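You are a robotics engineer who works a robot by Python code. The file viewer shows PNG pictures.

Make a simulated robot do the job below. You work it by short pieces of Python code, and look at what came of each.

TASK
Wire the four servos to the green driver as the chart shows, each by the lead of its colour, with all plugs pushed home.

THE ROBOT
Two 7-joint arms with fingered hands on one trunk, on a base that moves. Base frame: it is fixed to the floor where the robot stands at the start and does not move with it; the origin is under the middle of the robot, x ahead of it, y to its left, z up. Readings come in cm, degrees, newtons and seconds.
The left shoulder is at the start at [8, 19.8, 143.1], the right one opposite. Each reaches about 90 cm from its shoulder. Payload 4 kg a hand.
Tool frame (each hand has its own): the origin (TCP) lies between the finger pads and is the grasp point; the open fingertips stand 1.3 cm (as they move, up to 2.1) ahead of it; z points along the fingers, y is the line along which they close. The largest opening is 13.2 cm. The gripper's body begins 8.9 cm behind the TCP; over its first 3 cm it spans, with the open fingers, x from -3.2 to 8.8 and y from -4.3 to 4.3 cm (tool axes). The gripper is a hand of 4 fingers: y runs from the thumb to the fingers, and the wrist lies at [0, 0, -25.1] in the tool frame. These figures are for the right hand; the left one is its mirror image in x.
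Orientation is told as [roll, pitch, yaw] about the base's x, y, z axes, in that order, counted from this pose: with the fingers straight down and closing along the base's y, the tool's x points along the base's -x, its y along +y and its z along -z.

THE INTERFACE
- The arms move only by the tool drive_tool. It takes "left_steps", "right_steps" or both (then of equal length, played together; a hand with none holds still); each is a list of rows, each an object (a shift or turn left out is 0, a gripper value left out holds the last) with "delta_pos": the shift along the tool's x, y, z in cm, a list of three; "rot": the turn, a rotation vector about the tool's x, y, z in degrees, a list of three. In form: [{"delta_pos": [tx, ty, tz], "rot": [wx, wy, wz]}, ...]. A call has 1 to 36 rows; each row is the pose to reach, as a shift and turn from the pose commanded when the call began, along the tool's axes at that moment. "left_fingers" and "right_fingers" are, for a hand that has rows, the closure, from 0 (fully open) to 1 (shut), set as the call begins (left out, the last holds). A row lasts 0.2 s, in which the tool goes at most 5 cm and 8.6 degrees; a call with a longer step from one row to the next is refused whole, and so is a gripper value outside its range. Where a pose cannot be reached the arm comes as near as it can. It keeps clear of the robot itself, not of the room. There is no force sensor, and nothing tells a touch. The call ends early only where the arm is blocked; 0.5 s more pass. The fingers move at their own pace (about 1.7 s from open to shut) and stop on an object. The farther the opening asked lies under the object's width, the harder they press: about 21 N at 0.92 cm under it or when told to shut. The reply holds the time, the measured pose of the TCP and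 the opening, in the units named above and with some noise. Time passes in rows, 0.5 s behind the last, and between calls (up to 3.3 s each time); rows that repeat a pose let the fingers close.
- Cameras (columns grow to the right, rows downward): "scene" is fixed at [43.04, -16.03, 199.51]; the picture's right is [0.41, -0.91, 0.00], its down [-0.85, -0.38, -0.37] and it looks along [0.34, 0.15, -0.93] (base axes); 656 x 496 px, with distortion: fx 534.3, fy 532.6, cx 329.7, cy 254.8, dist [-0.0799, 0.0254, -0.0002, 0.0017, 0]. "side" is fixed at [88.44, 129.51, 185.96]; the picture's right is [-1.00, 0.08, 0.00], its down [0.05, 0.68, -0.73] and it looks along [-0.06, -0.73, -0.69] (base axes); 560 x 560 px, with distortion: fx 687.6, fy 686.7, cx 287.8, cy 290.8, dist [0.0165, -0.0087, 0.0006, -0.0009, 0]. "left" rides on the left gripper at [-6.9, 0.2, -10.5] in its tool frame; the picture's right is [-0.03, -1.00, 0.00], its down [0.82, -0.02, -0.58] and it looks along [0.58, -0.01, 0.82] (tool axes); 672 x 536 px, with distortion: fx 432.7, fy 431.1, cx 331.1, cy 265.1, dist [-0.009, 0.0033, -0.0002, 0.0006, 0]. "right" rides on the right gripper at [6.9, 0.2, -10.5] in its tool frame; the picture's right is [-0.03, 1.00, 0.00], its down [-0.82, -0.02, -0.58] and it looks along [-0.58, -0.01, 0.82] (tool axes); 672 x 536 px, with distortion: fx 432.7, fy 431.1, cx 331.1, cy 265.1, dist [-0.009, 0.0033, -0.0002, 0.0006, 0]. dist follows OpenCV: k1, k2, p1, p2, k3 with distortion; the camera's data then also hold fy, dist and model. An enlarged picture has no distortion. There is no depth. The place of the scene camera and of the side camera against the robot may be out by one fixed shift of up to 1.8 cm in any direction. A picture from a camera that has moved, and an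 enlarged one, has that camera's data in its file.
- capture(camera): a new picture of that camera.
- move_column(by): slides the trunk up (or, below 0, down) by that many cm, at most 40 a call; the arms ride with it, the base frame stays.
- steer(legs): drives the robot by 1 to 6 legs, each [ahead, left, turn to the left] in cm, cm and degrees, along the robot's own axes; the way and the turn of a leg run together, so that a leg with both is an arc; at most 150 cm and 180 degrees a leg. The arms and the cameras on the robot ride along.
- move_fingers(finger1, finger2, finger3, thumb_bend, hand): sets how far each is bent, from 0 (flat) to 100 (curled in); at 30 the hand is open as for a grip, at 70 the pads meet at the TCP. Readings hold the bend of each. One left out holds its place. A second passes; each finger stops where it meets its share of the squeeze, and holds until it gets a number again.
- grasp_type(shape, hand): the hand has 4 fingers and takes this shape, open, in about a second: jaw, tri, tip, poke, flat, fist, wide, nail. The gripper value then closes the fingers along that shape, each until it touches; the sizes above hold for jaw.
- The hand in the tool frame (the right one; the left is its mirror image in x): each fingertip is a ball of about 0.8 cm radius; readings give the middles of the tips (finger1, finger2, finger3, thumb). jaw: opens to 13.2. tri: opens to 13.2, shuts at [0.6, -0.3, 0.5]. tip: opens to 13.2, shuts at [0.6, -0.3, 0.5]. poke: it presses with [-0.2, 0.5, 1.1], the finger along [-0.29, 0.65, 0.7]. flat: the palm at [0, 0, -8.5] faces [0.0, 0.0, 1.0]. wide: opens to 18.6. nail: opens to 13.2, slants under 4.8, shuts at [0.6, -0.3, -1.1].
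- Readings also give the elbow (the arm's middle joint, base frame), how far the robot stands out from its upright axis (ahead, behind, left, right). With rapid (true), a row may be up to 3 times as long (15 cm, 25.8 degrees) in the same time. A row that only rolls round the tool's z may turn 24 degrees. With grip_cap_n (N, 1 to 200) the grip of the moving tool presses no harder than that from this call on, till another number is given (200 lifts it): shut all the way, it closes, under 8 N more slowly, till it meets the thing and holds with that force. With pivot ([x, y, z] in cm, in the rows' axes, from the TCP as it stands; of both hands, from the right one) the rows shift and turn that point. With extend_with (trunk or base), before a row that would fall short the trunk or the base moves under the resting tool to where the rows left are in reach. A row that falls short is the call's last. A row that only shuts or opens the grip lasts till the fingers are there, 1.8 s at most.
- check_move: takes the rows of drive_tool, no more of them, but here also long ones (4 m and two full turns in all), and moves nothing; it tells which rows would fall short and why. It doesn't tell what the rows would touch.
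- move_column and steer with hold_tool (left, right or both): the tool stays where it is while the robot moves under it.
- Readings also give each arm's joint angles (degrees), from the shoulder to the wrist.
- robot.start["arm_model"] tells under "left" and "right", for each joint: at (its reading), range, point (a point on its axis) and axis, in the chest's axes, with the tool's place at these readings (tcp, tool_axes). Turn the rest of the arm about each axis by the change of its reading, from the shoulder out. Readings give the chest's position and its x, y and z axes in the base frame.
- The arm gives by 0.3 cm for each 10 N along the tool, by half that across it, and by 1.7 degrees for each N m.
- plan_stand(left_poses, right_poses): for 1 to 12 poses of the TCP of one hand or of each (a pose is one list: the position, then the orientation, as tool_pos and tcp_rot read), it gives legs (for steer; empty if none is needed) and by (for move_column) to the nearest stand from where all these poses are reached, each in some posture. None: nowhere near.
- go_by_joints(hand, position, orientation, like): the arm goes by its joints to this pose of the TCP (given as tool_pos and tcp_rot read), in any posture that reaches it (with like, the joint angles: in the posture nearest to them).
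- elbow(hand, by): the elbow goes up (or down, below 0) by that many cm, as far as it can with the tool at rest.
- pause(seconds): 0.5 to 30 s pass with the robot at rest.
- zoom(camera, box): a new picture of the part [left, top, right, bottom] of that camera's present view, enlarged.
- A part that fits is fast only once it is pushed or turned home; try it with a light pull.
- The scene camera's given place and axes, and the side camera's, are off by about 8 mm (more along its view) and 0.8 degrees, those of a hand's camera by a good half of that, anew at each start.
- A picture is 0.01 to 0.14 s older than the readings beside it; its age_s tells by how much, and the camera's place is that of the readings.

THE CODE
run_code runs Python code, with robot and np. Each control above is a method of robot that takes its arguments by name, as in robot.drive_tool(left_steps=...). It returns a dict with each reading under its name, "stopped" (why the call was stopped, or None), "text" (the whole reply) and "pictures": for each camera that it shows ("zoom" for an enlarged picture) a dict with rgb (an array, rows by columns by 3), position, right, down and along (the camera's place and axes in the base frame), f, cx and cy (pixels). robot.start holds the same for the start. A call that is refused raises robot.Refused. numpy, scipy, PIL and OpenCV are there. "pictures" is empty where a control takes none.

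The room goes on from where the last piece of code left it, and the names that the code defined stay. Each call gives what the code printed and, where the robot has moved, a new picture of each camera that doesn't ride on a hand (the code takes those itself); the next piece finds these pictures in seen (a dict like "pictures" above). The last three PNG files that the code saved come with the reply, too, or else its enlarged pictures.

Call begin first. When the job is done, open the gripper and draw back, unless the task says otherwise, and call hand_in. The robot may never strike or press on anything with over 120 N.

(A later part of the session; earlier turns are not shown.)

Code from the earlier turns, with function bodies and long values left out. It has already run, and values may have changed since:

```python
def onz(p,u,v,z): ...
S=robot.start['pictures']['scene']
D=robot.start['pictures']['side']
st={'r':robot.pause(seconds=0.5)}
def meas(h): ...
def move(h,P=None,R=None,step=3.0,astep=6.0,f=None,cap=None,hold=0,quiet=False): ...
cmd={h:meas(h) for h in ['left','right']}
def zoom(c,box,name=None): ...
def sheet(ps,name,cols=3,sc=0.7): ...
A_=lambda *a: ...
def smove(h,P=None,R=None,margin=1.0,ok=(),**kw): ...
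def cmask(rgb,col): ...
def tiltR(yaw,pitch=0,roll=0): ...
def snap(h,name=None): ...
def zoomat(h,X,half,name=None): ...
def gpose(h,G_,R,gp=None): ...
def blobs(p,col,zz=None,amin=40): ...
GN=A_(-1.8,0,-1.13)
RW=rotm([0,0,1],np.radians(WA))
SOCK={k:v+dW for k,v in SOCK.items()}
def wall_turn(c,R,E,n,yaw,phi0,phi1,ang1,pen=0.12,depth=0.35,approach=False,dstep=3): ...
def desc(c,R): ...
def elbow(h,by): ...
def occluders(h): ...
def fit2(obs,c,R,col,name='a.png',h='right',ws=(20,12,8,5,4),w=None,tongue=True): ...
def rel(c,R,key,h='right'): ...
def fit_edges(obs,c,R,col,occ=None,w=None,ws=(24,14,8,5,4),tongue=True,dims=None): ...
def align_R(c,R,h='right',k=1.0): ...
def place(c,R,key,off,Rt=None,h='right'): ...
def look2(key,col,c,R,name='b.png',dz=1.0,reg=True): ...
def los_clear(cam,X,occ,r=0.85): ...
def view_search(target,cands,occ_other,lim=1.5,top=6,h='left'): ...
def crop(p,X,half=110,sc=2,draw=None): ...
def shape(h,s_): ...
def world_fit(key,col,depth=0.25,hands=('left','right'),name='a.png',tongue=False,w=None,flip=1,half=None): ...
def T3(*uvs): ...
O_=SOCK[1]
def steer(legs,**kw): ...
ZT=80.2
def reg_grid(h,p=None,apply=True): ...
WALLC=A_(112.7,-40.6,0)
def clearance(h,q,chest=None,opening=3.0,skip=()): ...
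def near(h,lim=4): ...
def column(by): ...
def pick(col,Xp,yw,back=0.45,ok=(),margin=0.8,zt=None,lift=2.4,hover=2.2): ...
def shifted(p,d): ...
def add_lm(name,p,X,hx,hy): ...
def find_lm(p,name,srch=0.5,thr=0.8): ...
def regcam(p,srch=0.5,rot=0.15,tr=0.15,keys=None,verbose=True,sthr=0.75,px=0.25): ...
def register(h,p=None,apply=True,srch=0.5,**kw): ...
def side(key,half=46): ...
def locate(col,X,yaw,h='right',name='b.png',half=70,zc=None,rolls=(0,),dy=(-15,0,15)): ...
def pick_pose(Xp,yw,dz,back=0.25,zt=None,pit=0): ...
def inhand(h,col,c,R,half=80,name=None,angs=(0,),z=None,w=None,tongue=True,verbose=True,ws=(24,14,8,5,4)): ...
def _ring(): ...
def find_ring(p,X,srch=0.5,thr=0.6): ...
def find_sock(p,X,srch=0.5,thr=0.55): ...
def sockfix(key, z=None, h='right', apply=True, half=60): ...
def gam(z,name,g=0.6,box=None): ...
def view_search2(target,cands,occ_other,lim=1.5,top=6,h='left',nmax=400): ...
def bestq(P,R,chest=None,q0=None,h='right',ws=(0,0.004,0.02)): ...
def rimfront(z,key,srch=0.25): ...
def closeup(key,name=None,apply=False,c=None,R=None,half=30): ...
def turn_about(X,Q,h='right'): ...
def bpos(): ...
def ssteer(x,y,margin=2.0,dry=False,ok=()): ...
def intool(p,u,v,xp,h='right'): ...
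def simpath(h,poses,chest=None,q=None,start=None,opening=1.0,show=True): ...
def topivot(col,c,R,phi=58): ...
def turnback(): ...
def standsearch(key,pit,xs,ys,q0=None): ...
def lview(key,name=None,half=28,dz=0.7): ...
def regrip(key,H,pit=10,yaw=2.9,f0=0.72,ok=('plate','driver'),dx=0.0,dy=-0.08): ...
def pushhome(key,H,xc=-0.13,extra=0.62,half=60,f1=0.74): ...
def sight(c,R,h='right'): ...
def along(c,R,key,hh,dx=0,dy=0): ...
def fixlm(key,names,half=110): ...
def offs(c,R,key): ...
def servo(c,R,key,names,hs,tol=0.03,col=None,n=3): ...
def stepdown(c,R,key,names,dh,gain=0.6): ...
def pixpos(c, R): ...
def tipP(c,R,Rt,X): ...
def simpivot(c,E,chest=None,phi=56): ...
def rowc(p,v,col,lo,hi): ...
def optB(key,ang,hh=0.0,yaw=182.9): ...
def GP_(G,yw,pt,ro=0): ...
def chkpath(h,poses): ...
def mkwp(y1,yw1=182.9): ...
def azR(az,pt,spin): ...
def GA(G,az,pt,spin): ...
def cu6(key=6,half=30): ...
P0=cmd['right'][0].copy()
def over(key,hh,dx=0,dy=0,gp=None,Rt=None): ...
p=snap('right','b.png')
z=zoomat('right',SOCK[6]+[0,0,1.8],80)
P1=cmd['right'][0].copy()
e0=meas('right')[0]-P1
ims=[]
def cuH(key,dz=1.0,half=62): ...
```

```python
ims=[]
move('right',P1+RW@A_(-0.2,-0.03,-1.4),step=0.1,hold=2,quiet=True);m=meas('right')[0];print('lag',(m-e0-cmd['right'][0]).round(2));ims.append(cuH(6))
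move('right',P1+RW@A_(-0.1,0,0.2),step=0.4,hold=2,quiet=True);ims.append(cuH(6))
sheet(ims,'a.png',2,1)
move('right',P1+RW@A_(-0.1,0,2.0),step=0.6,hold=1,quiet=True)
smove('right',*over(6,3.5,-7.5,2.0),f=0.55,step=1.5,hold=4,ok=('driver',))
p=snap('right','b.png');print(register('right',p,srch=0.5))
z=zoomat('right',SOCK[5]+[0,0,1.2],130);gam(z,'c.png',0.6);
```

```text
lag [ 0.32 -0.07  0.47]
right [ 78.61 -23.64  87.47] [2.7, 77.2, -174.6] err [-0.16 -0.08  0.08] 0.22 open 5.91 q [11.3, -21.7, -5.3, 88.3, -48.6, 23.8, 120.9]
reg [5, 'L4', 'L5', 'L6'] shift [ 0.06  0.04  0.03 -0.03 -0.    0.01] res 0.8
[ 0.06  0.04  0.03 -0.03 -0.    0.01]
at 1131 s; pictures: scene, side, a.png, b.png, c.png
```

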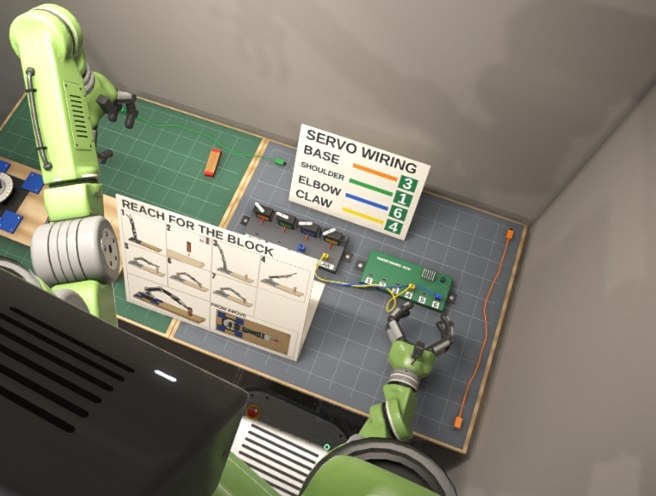

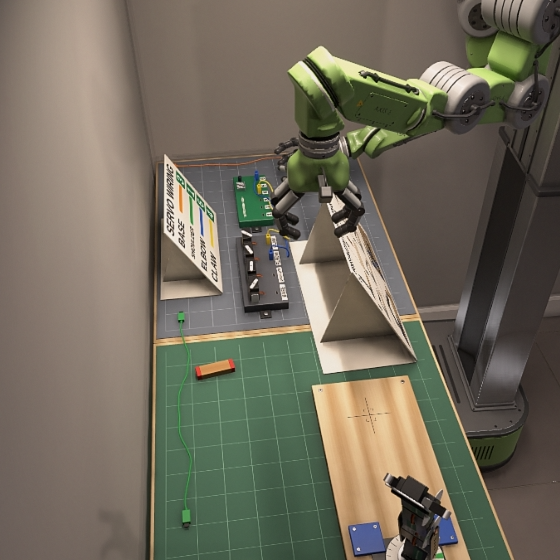

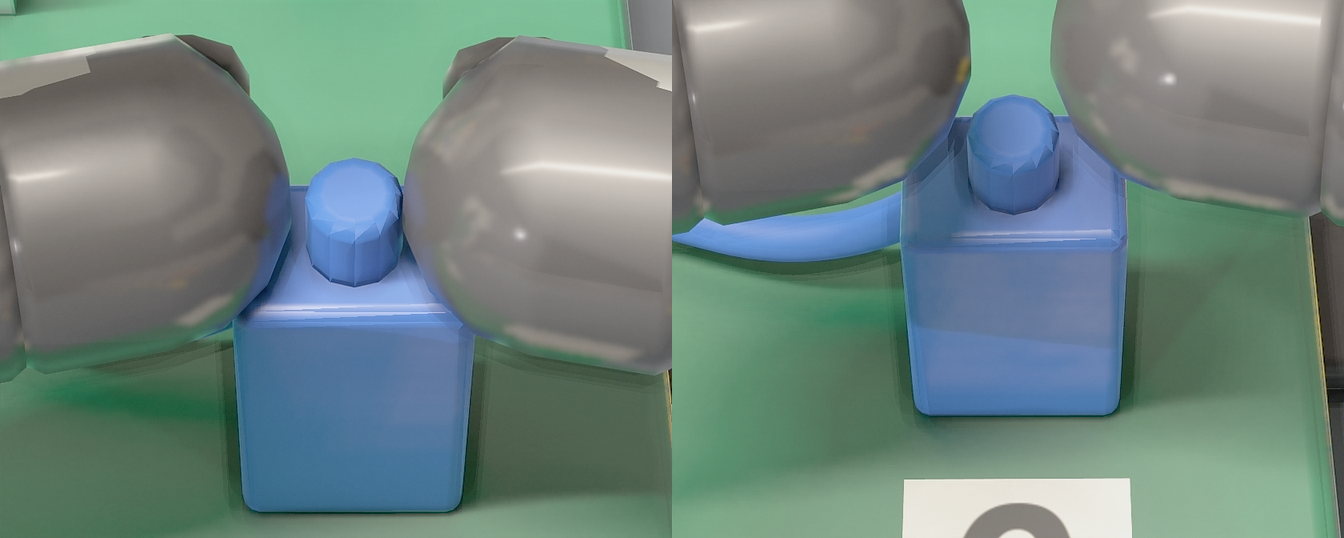

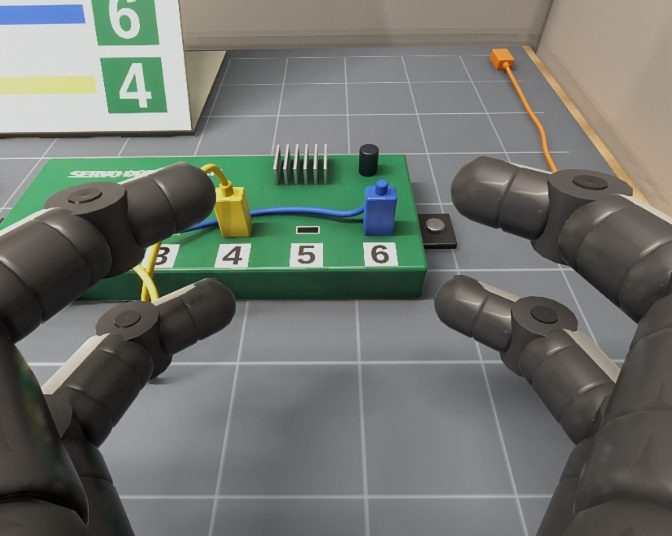

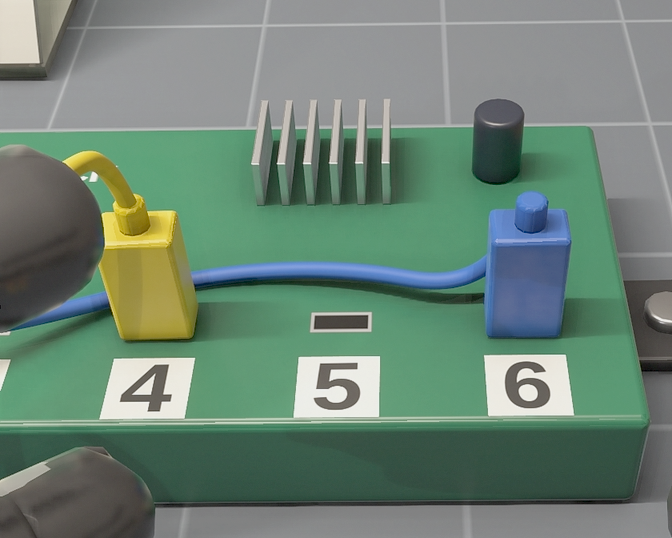

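```python
back=[GP_((79,-22,93),182.9,84),GP_((82,-19,94),172,80),GP_((83,-17,95),165,68),GP_((83,-16,96),165,50),GP_((82,-16,97),140,25),GP_((81,-15,97),90,5),GP_((80,-12,97),40,0),GP_((80,-10,97),2.9,0)]
simpath('right',back,opening=6)
for P,Rt in back: smove('right',P,Rt,step=2.5,astep=6,quiet=True)
move('right',f=0.3,hold=4)
p=snap('right','a.png');print(register('right',p,srch=0.8))
```

```text
plan right ikerr 0.00 [  5. -25.  -3.  97. -34.  19. 112.] {}
plan right ikerr 0.01 [-18. -37.  32.  77.  69.  30.  12.] {}
plan right ikerr 0.00 [-25. -42.  53.  69. 100.  46. -22.] {}
plan right ikerr 0.00 [-21. -46.  70.  64. 128.  58. -55.] {}
plan right ikerr 0.00 [-18. -30.  79.  46. 129.  98. -62.] {}
plan right ikerr 0.00 [-10. -17.  75.  39. 134. 121. -32.] {}
plan right ikerr 0.00 [-13. -20.  69.  52. 136. 125.  19.] {}
plan right ikerr 0.00 [-17. -17.  63.  57. 134. 128.  58.] {}
right [ 77.93 -10.07  95.99] [-0.1, 0.1, 3.0] err [-0.27  0.02  0.12] 0.17 open 9.0 q [-17.3, -19.7, 66.7, 54.5, 135.0, 126.8, 59.2]
reg [1, 2, 3, 'L1', 'L4', 'txt', 'txt2'] shift [-0.13 -0.06 -0.05 -0.02 -0.01  0.19] res 0.6
[-0.13 -0.06 -0.05 -0.02 -0.01  0.19]
at 1147 s; pictures: scene, side, a.png
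```

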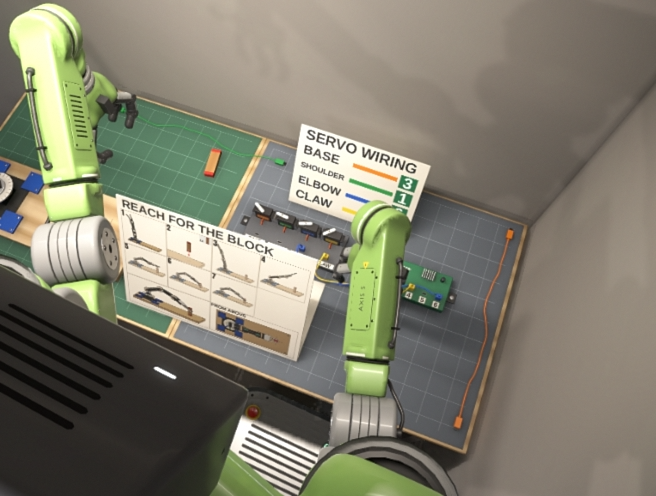

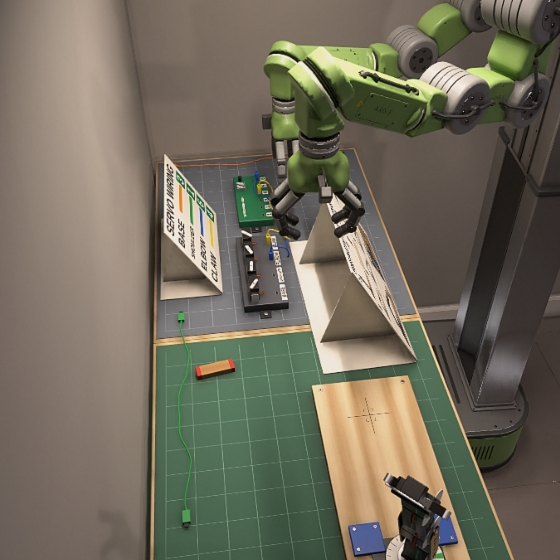

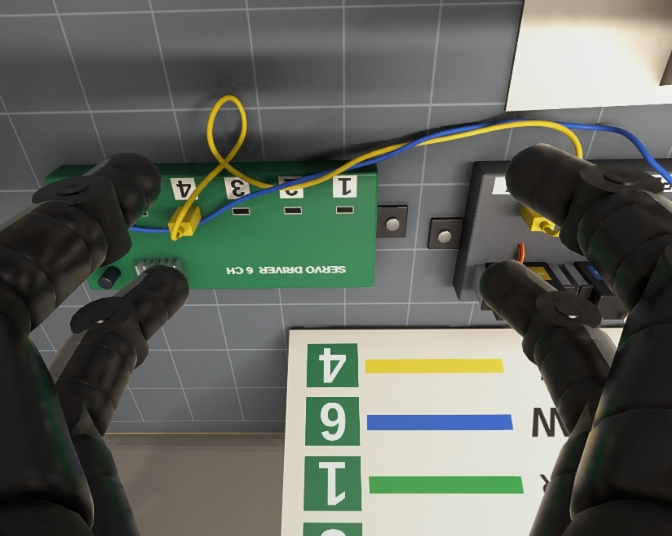

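```python
print(WALLC,O_)
wp=[GP_((76,-22,96),2.9,0),GP_((66,-30,92),2.9,0)]
simpath('right',wp,opening=9)
for P,Rt in wp: smove('right',P,Rt,step=3,quiet=True)
move('right',hold=2)
p=snap('right','a.png');print(near('right',8))
```

```text
[112.7 -40.6   0. ] [84.05 -9.29 82.39]
plan right ikerr 0.00 [  0. -34.  72.  63. 137. 124.  43.] {}
plan right ikerr 0.00 [ 19. -52.  69.  76. 143. 114.  31.] {}
STOPPED stopped in row 5 (right hand): the arm was blocked (arm near the robot's body); the commanded pose is now the measured one
OFF [3.51 2.95 1.46] 0.5742125183565256 time: 1150.0
left_tool_pos: [77.18, 41.97, 116.84]
left_tcp_rot: [0.1, 0.1, 89.7]
left_opening: 5.22
left_shape: nail
left_bend: [57.0, 57.0, 57.0, 40.0]
left_fingertips: [[-1.85, 3.35, -0.77], [1.8, 3.38, -0.8], [1.76, -3.37, -0.76], [-1.77, -3.39, -0.67]]
left_joint angles: [33.4, -3.1, 96.4, 25.1, 104.8, 165.0, -108.8]
left_elbow: [53.04, 26.29, 130.92]
right_tool_pos: [67.71, -27.14, 92.33]
ri
right [ 67.68 -27.12  92.34] [0.3, -0.1, 2.8] err [-0.03  0.02  0.01] 0.32 open 9.0 q [11.1, -39.7, 55.8, 85.4, 135.5, 126.8, 31.3]
{}
at 1151 s; pictures: scene, side, a.png
```

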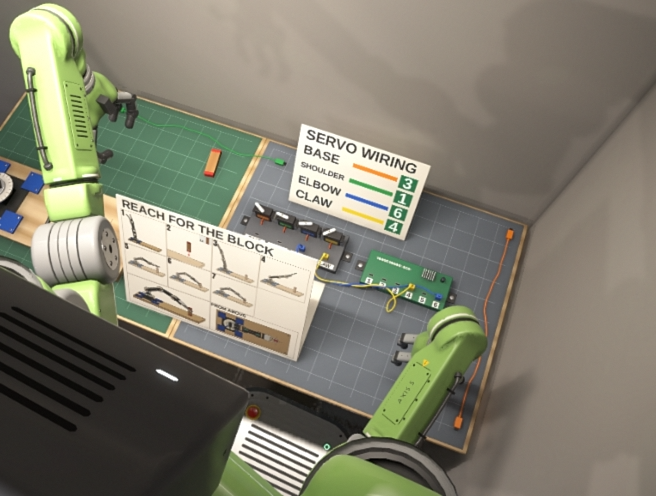

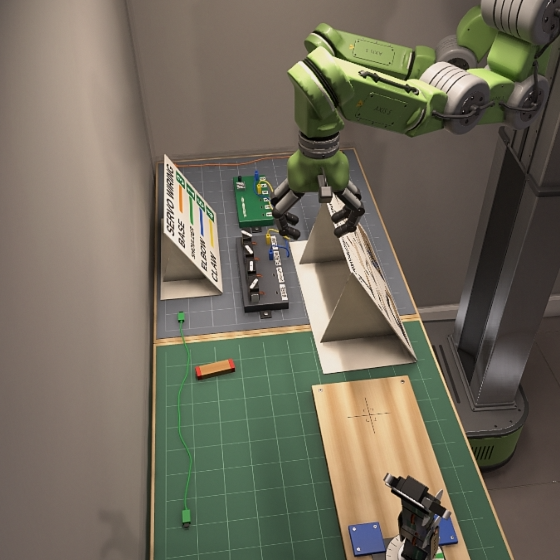

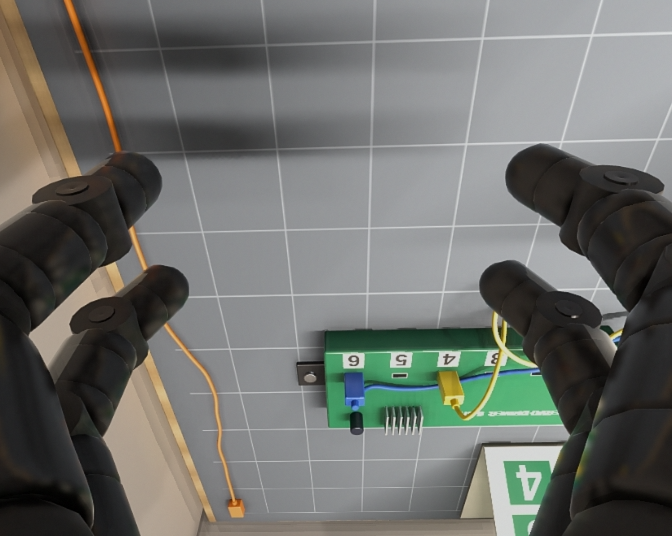

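```python
def cordpts(p,col,zz=ZT+0.15,step=12):
    m=cmask(p['rgb'],col);out=[]
    for v in range(2,m.shape[0],step):
        u=np.where(m[v])[0]
        if len(u):
            for g in np.split(u,np.where(np.diff(u)>3)[0]+1):
                if len(g)>=2: out.append(onz(p,g.mean(),v,zz)[:2].round(1).tolist()+[len(g)])
    return out
print(cordpts(p,'orange'))
smove('right',*GP_((80,-27,93),2.9,0),step=3,quiet=True)
r=ssteer(20,-3)
print(bpos(),cmd['right'][0],meas('right')[0])
p=snap('right');print(register('right',p,srch=0.9,tr=0.5,rot=0.3))
```

```text
[[62.9, -38.9, 10], [63.3, -38.8, 9], [63.9, -41.6, 12], [63.8, -38.8, 10], [64.3, -38.7, 9], [64.8, -38.7, 9], [65.3, -38.6, 9], [65.9, -38.6, 9], [66.4, -38.5, 8], [67.0, -38.5, 8], [67.6, -41.2, 2], [67.6, -38.5, 8], [68.2, -41.4, 12], [68.2, -38.4, 8], [68.8, -38.4, 8], [69.4, -38.4, 7], [70.1, -38.6, 3], [74.6, -38.9, 4], [75.4, -38.9, 5], [76.3, -38.9, 5], [77.2, -38.8, 4], [82.4, -38.4, 4], [83.6, -38.0, 4], [84.8, -37.5, 3], [86.1, -36.9, 4], [87.4, -36.4, 3], [88.8, -36.2, 3], [90.3, -36.1, 2], [99.1, -36.7, 2], [103.4, -36.6, 2], [105.8, -36.6, 2], [108.3, -36.5, 16]]
{}
base [20.03, -2.49, 0.4] L [65.12, 41.48, 116.91] R [66.51, -27.46, 92.0] [0.0, 0.0, 3.4] chest [20.31, -2.75, 142.91]
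[20.03 -2.49  0.4 ] [ 66.66 -27.49  91.92] [ 66.51 -27.46  92.  ]
reg [5, 'L4', 'L5', 'L6'] shift [-0.17  0.08 -0.08 -0.08 -0.02  0.02] res 0.5
[-0.17  0.08 -0.08 -0.08 -0.02  0.02]
at 1156 s; pictures: scene, side
```

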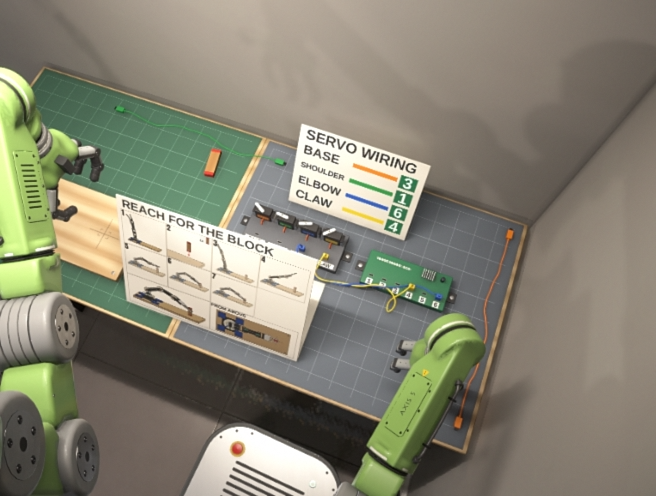

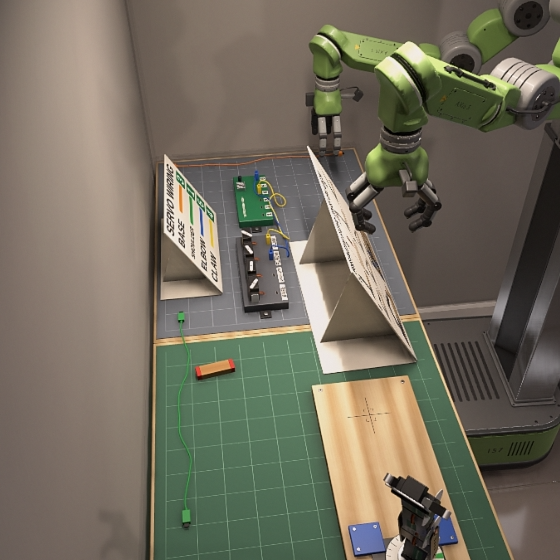

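```python
shape('right','jaw')
Rt=tiltR(2.9,0)
smove('right',(61.8,-32.5,88),Rt,f=0.0,step=2,hold=3,margin=1.0)
p=snap('right','a.png');reg_grid('right',p)
X,yw=locate('orange',A_(61.3,-38.9,ZT+.47),183,half=50)
print(st['r']['right_fingertips'])
```

```text
right [ 61.68 -32.6   88.11] [0.1, 0.0, 3.0] err [-0.12 -0.1   0.11] 0.14 open 13.06 q [17.2, -22.0, 46.9, 71.1, 140.2, 118.2, 30.3]
   near {'rwall': (2.0, 'finger')}
grid [ 0.01 -0.04 -0.05] 23
locate score 0.92 [ 61.17 -38.89  80.62] yaw 183.3 roll 1.8 pitch 0.5
[[1.78, 7.38, 0.55], [-1.81, 7.39, 0.48], [-1.75, -7.5, 0.45], [1.76, -7.39, 0.46]]
at 1159 s; pictures: scene, side, a.png, b.png
```

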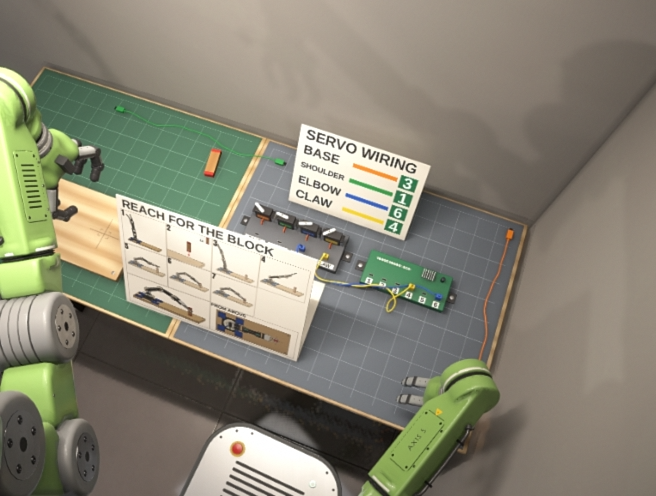

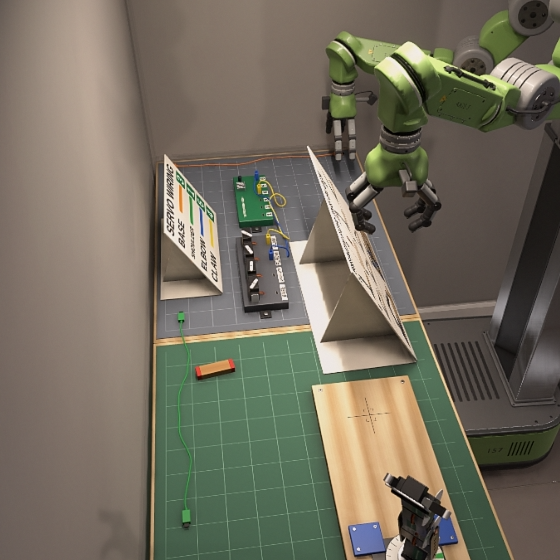

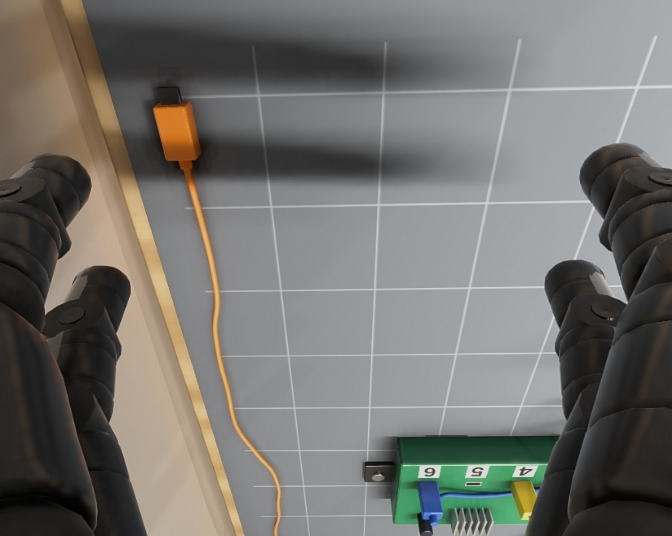

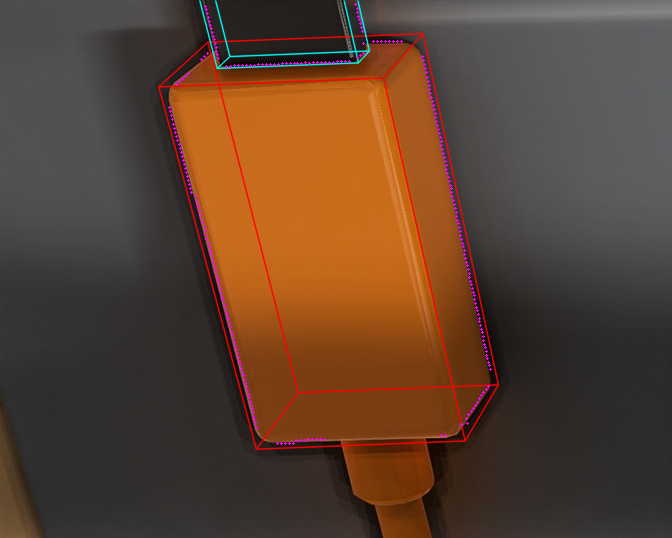

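```python
smove('right',(61.9,-33.25,84),Rt,step=1.5,hold=1,margin=0.8)
snap('right','a.png')
smove('right',(61.9,-33.25,81.5),Rt,step=0.7,hold=1,margin=0.8,ok=('table',))
smove('right',(62.4,-23.5,81.5),Rt,step=0.7,hold=1,margin=0.8,ok=('table',))
snap('right','b.png')
move('right',(62.4,-24.0,81.6),Rt,step=0.7,quiet=True)
move('right',(62.0,-27,89),Rt,step=1.5,hold=2,quiet=True)
p=snap('right','c.png');print(blobs(p,'orange'))
```

```text
right [ 61.7  -33.15  83.99] [0.1, 0.1, 3.0] err [-0.2   0.1  -0.01] 0.17 open 13.06 q [18.2, -17.9, 40.4, 67.5, 144.8, 109.6, 33.7]
   near {'rwall': (1.3, 'finger'), 'table': (2.5, 'finger')}
right [ 61.66 -33.14  81.59] [0.1, 0.0, 2.9] err [-0.24  0.11  0.09] 0.1 open 13.06 q [18.1, -15.6, 36.6, 65.3, 147.3, 104.3, 36.4]
   near {'rwall': (1.4, 'finger'), 'table': (0.2, 'finger')}
right [ 62.31 -23.46  81.53] [0.0, -0.1, 2.9] err [-0.09  0.04  0.03] 0.1 open 13.06 q [2.0, -17.5, 35.6, 68.7, 146.9, 105.0, 52.2]
   near {'table': (0.1, 'finger')}
[(array([ 61.85, -29.64,  80.67]), 1838)]
at 1167 s; pictures: scene, side, a.png, b.png, c.png
```

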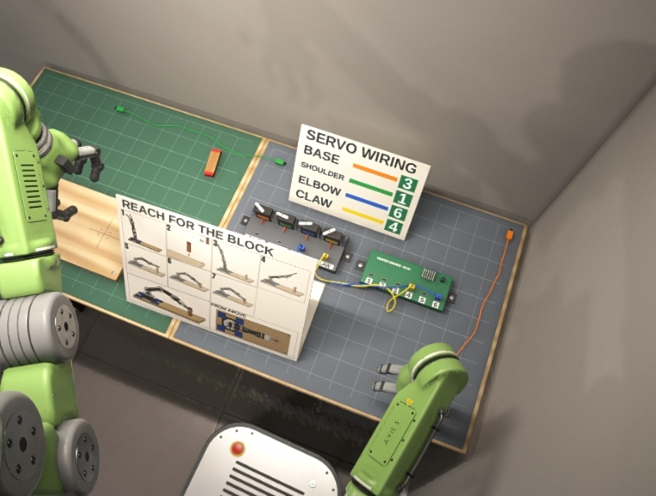

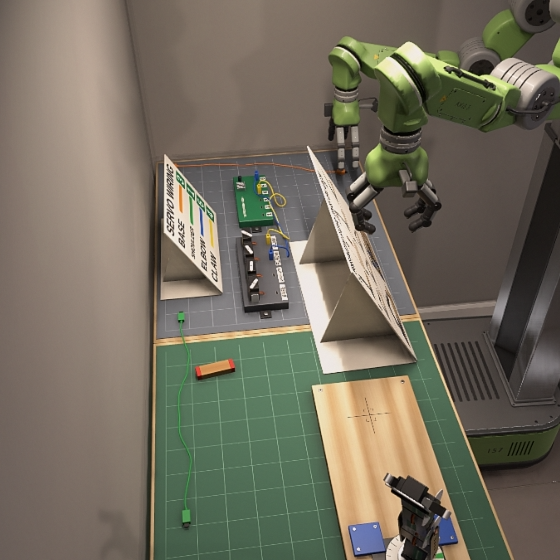

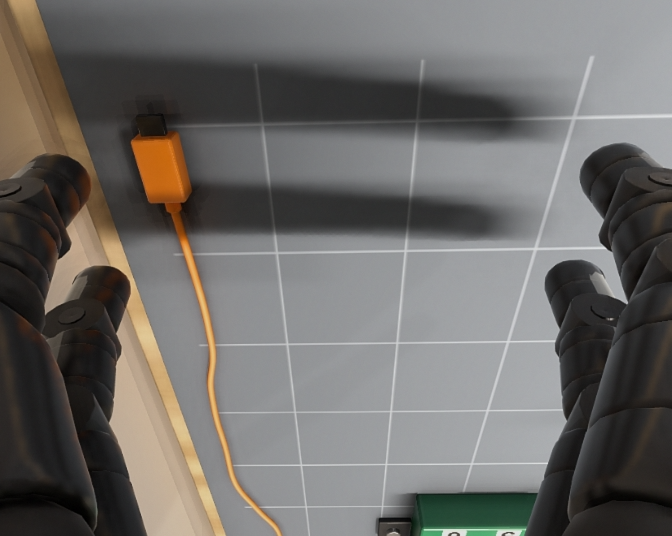

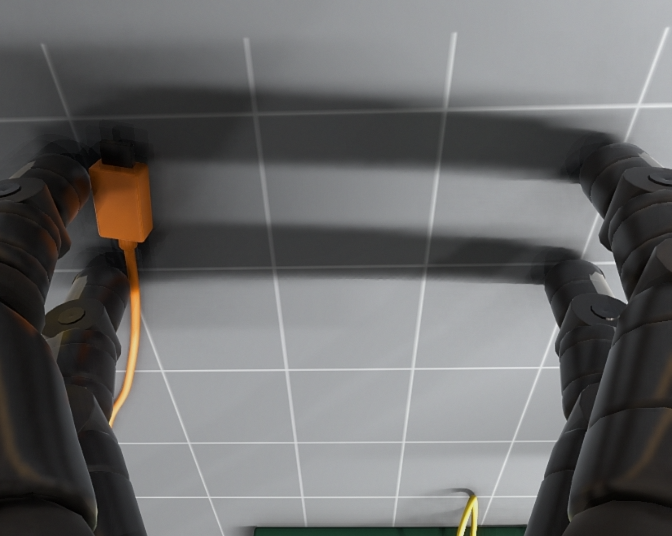

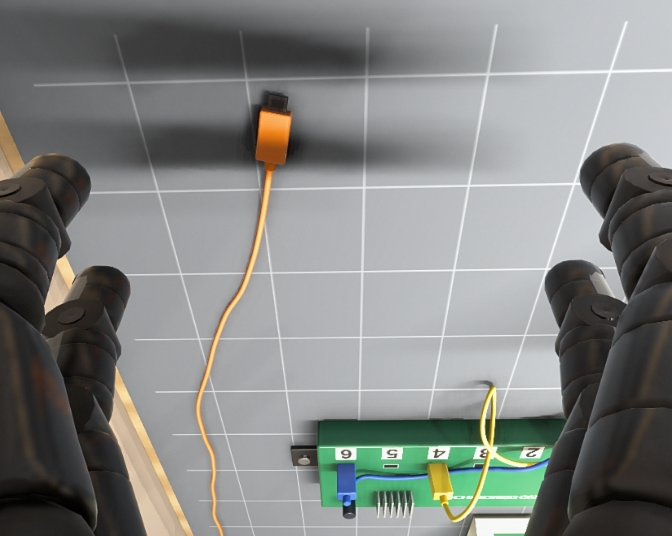

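```python
X,yw=locate('orange',A_(61.85,-29.64,ZT+.47),175,half=50)
shape('right','nail')
move('right',f=0.8,hold=2,quiet=True)
for yw_ in (60,120,yw):
    smove('right',*pick_pose(X,yw_,7,0.45),step=2,astep=8,quiet=True)
print(st['r']['right_joint angles'])
ch,Rh=pick('orange',X,yw,back=0.45)
snap('right','c.png');
```

```text
locate score 0.90 [ 61.78 -29.58  80.66] yaw 170.8 roll -1.0 pitch 0.0
[12.2, -23.6, 57.9, 54.6, 145.6, 107.7, -127.3]
right [ 63.81 -29.83  82.04] [-0.1, 0.1, 170.7] err [-0.19  0.11  0.15] 0.17 open 2.52 q [12.2, -18.7, 49.8, 51.0, 150.0, 98.5, -122.8]
   near {'table': (2.0, 'finger')}
locate score 0.99 [ 61.61 -29.65  80.69] yaw 170.6 roll -0.2 pitch -0.3
right [ 63.67 -29.81  79.98] [-0.1, 0.2, 170.7] err [-0.16  0.2   0.29] 0.25 open 2.52 q [12.3, -16.3, 46.2, 49.1, 151.8, 94.2, -121.1]
[[1.76, 1.11, -1.15], [-1.84, 1.32, -1.01], [-1.84, -1.17, -1.0], [1.73, -1.1, -1.07]]
score 0.99 rel grip [ 0.56  0.05 -0.34] centre [-2.4   0.03 -0.67] ang -0.1 side -0.7 twist -0.1 tip [-4.15  0.01 -0.67]
at 1183 s; pictures: scene, side, b.png, a.png, c.png
```

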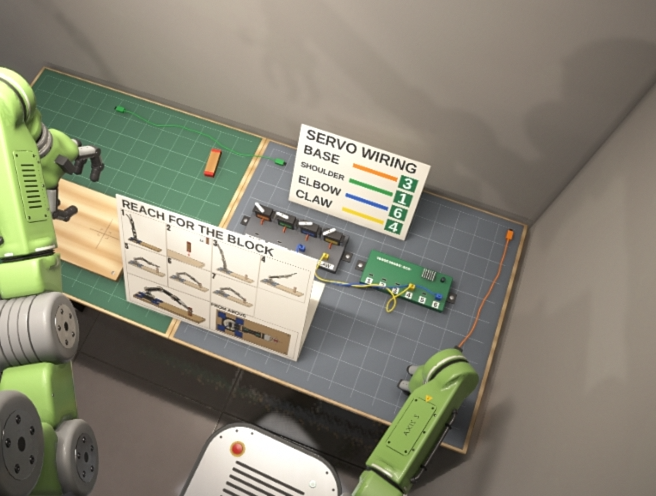

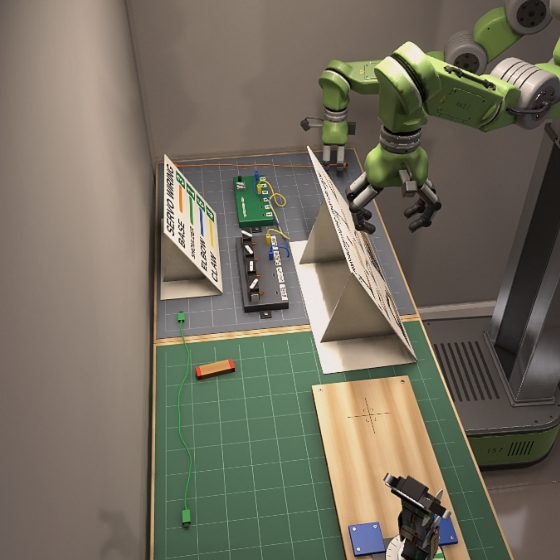

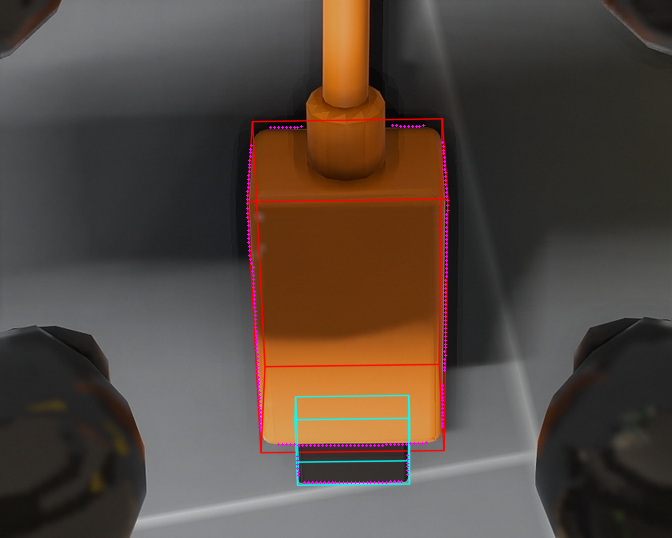

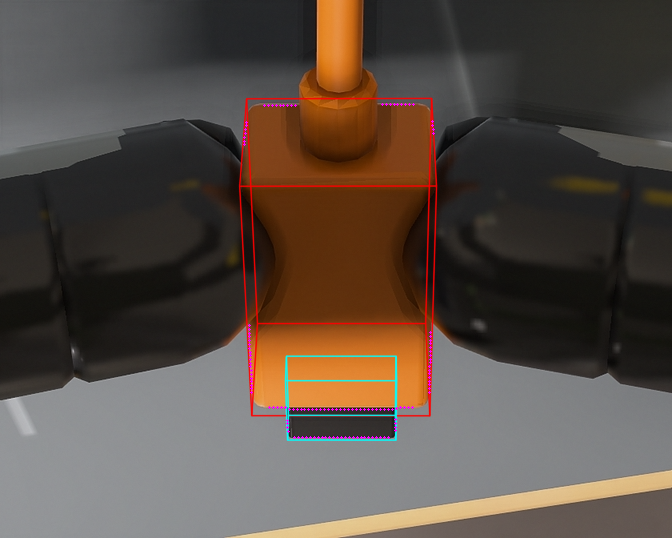

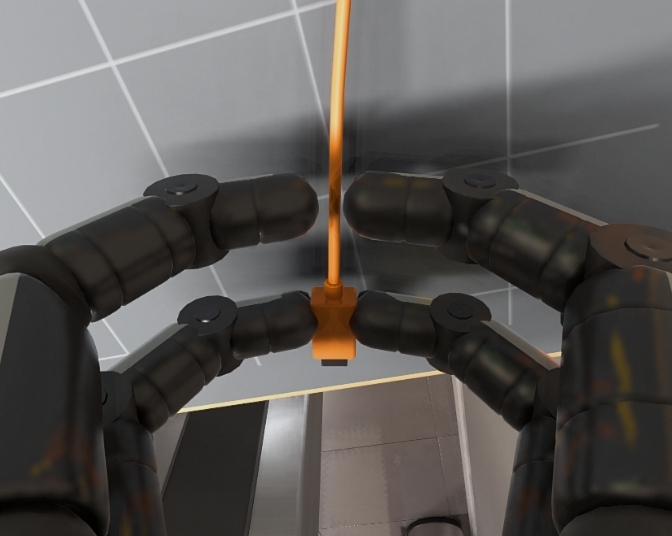

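```python
wp=[GP_((68,-29,88),165,0),GP_((72,-29,95),93,0),GP_((72,-28,106),93,0,-25),GP_((72,-28,116),93,0,-45),GP_((72,-27,123),93,0,-50)]
simpath('right',wp)
smove('right',*wp[0],step=1.5,quiet=True);snap('right','a.png')
smove('right',*wp[1],step=1.5,quiet=True,hold=1);snap('right','b.png')
ch,Rh=inhand('right','orange',ch,Rh,name='c.png',angs=(-6,0,6))[:2]
```

```text
plan right ikerr 0.00 [  10.   -8.   51.   45.  146.  106. -119.] {'table': (3.4, 'finger', np.float64(0.25))}
plan right ikerr 0.00 [ 11.  -3.  51.  51. 138. 122. -56.] {'rwall': (2.7, 'cam', np.float64(1.0))}
plan right ikerr 0.00 [ 14. -24.  60.  82. 149. 115. -53.] {'rwall': (3.0, 'cam', np.float64(0.25))}
plan right ikerr 0.00 [ 18. -31.  60. 101. 161. 106. -49.] {'rwall': (3.7, 'cam', np.float64(0.25))}
plan right ikerr 0.00 [ 17. -31.  67. 104. 158. 112. -49.] {}
score 1.00 rel grip [ 0.63  0.02 -0.35] centre [-2.44  0.05 -0.67] ang -1.0 side -0.3 twist 0.3 tip [-4.19  0.04 -0.7 ]
at 1188 s; pictures: scene, side, a.png, b.png, c.png
```

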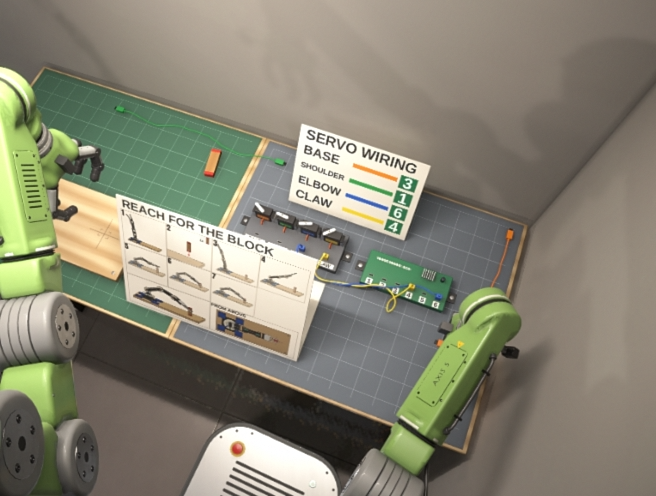

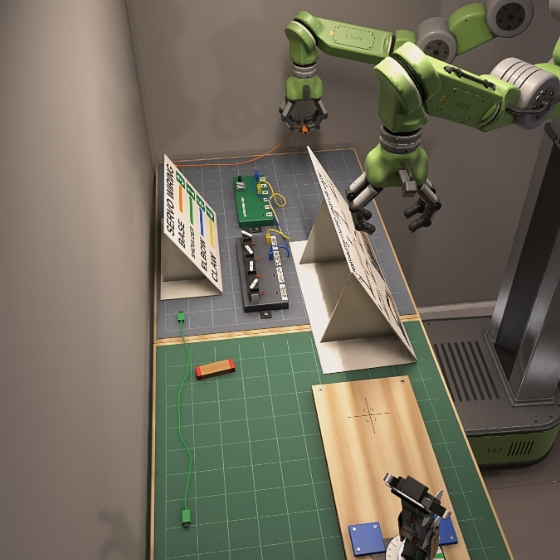

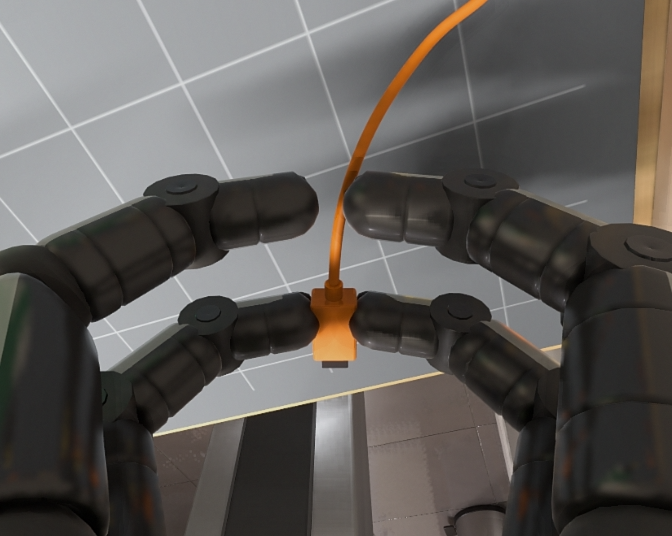

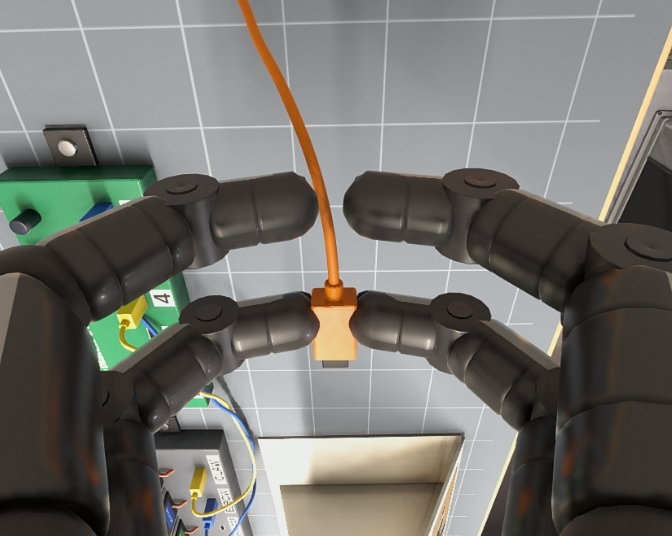

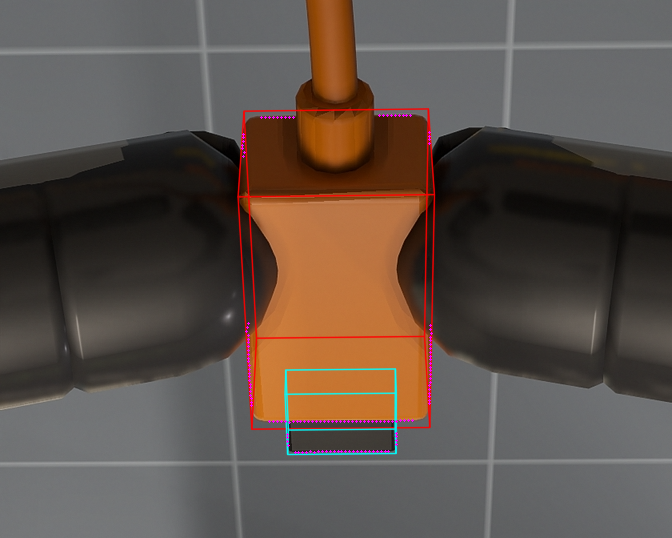

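```python
for w_ in wp[2:]:
    smove('right',*w_,step=1.5,astep=4,quiet=True)
move('right',hold=3)
snap('right','a.png')
def scene(name=None):
    p=robot.capture(camera='scene')['pictures']['scene'];q=dict(S);q['rgb']=p['rgb'];return q
def sidep():
    p=robot.capture(camera='side')['pictures']['side'];q=dict(D);q['rgb']=p['rgb'];return q
zz=zoom('side',[200,40,400,240],'b.png')
```

```text
right [ 72.76 -28.7  122.3 ] [-50.2, 0.2, 92.8] err [-0.2   0.05  0.03] 0.35 open 0.56 q [16.4, -32.4, 67.8, 104.4, 158.4, 111.1, -48.3]
at 1196 s; pictures: scene, side, a.png, b.png
```

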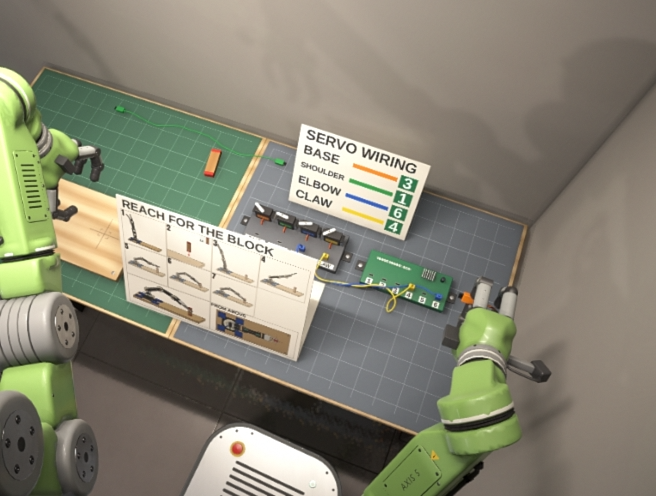

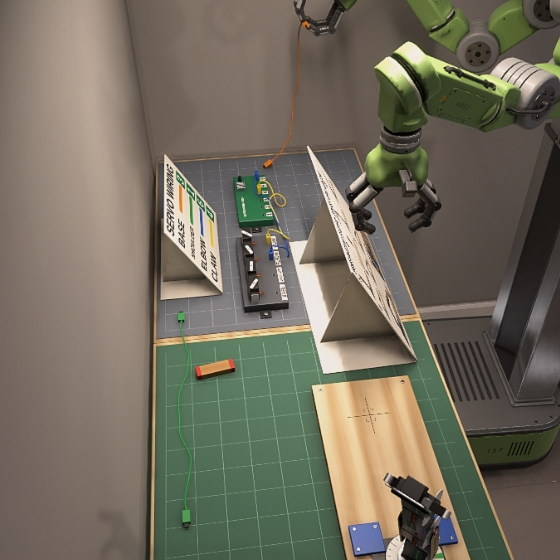

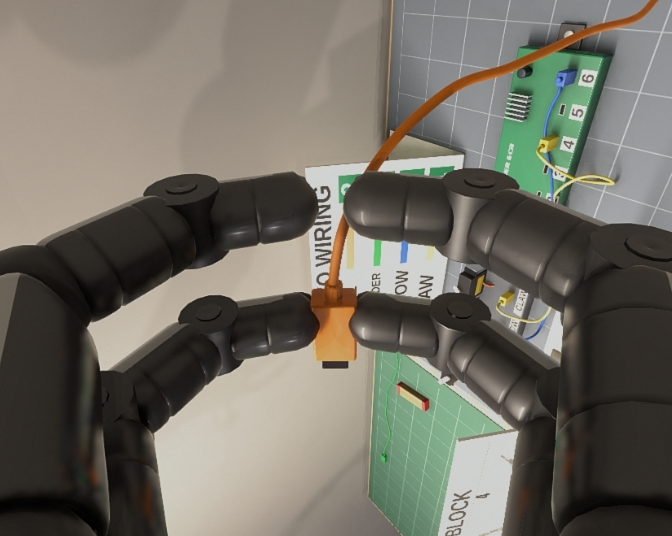

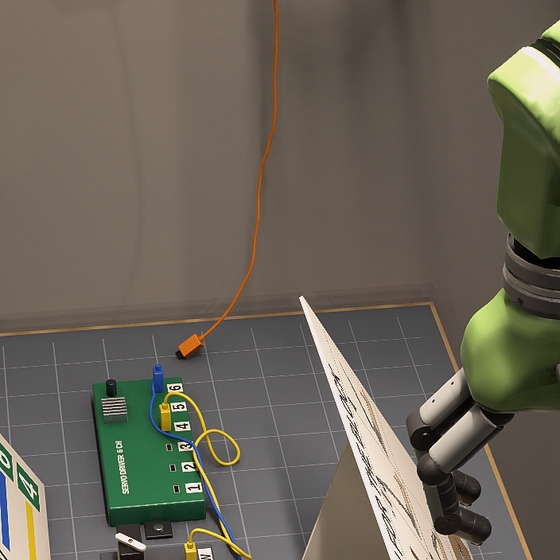

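```python
wp=[GP_((72,-27,130),93,0,-50),GP_((72,-9,130),93,0,-50),GP_((72,-9,125),93,0,-50),GP_((68,-12,120),93,0,-40),GP_((66,-20,112),93,0,-25),GP_((68,-27,100),93,0,0),GP_((74,-27,90),80,0,0)]
simpath('right',wp)
r=chkpath('right',wp)
if 'every row' in r['text']:
    for w_ in wp[:2]: smove('right',*w_,step=1.2,astep=4,quiet=True)
    move('right',hold=12)
    zz=zoom('side',[200,40,400,240],'b.png');snap('right','a.png')
```

```text
plan right ikerr 0.00 [ 17. -28.  80.  96. 151. 125. -54.] {}
plan right ikerr 0.00 [-22. -26.  81.  93. 122. 123. -32.] {}
plan right ikerr 0.00 [-22. -29.  72.  99. 127. 114. -26.] {}
plan right ikerr 0.00 [-17. -38.  73. 102. 129. 121. -32.] {}
plan right ikerr 0.00 [  0. -41.  74.  94. 136. 127. -48.] {}
plan right ikerr 0.00 [  9. -18.  67.  56. 130. 134. -62.] {}
plan right ikerr 0.00 [  8.   3.  41.  46. 144. 111. -34.] {}
every row is in reach
right fingertips at the last pose, as now bent (base frame): [[72.1, -30.3, 90.1], [72.6, -26.7, 90.1], [75.0, -27.1, 90.1], [74.3, -30.7, 90.1]]
right [ 72.78 -10.66 129.48] [-50.2, 0.2, 92.8] err [-0.18  0.09  0.21] 0.35 open 0.57 q [-22.9, -27.1, 81.8, 93.5, 121.3, 123.6, -32.4]
at 1206 s; pictures: scene, side, b.png, a.png
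```

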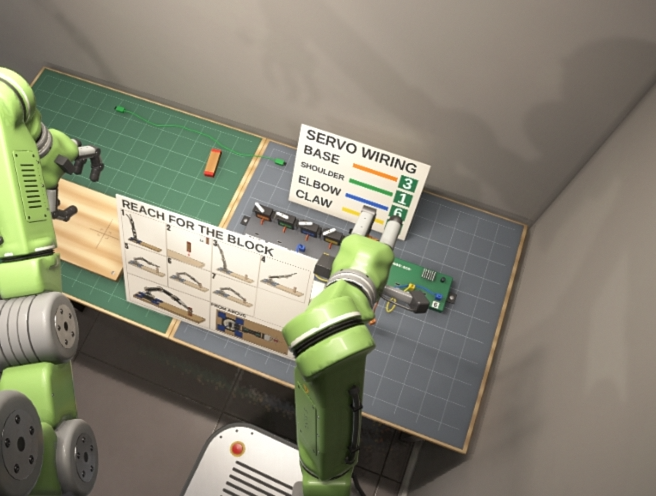

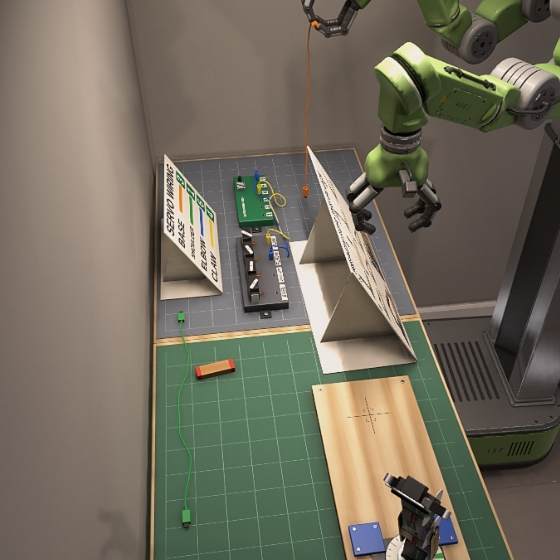

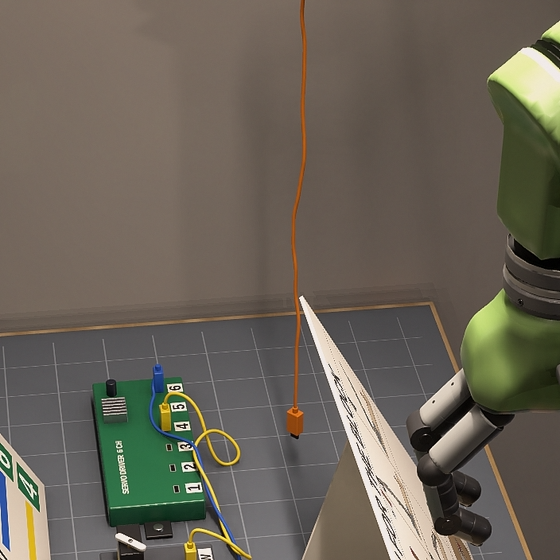

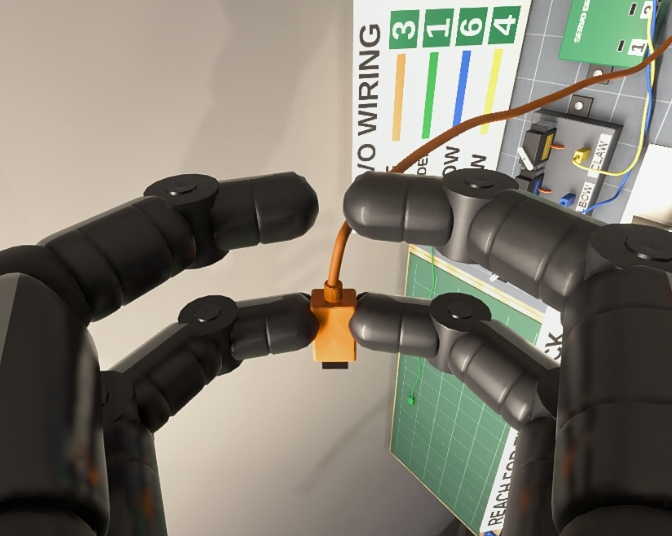

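```python
wp=[GP_((73,-9,126),93,0,-50),GP_((68,-10,122),93,0,-42),GP_((65,-13,118),93,0,-35),GP_((65,-21,110),93,0,-22),GP_((68,-27,100),93,0,0)]
r=chkpath('right',wp)
for w_ in wp: smove('right',*w_,step=1.2,astep=4,quiet=True)
move('right',hold=3)
zz=zoom('side',[200,40,400,240],'b.png');p=snap('right','a.png')
print(blobs(p,'orange'))
```

```text
every row is in reach
right fingertips at the last pose, as now bent (base frame): [[66.9, -30.6, 100.1], [66.6, -27.0, 100.1], [69.0, -26.9, 100.1], [69.1, -30.5, 100.1]]
right [ 67.74 -28.75  99.1 ] [-0.2, -0.3, 93.1] err [-0.35  0.05  0.23] 0.37 open 0.59 q [9.6, -19.4, 68.9, 56.5, 130.6, 134.1, -62.1]
[(array([ 63.52, -32.19,  80.67]), 339), (array([ 65.15, -29.91,  80.67]), 221), (array([ 65.95, -27.87,  80.67]), 288), (array([ 67.65, -13.3 ,  80.67]), 1553), (array([41.74, 20.78, 80.67]), 128), (array([91.79, 24.62, 80.67]), 208)]
at 1217 s; pictures: scene, side, b.png, a.png
```

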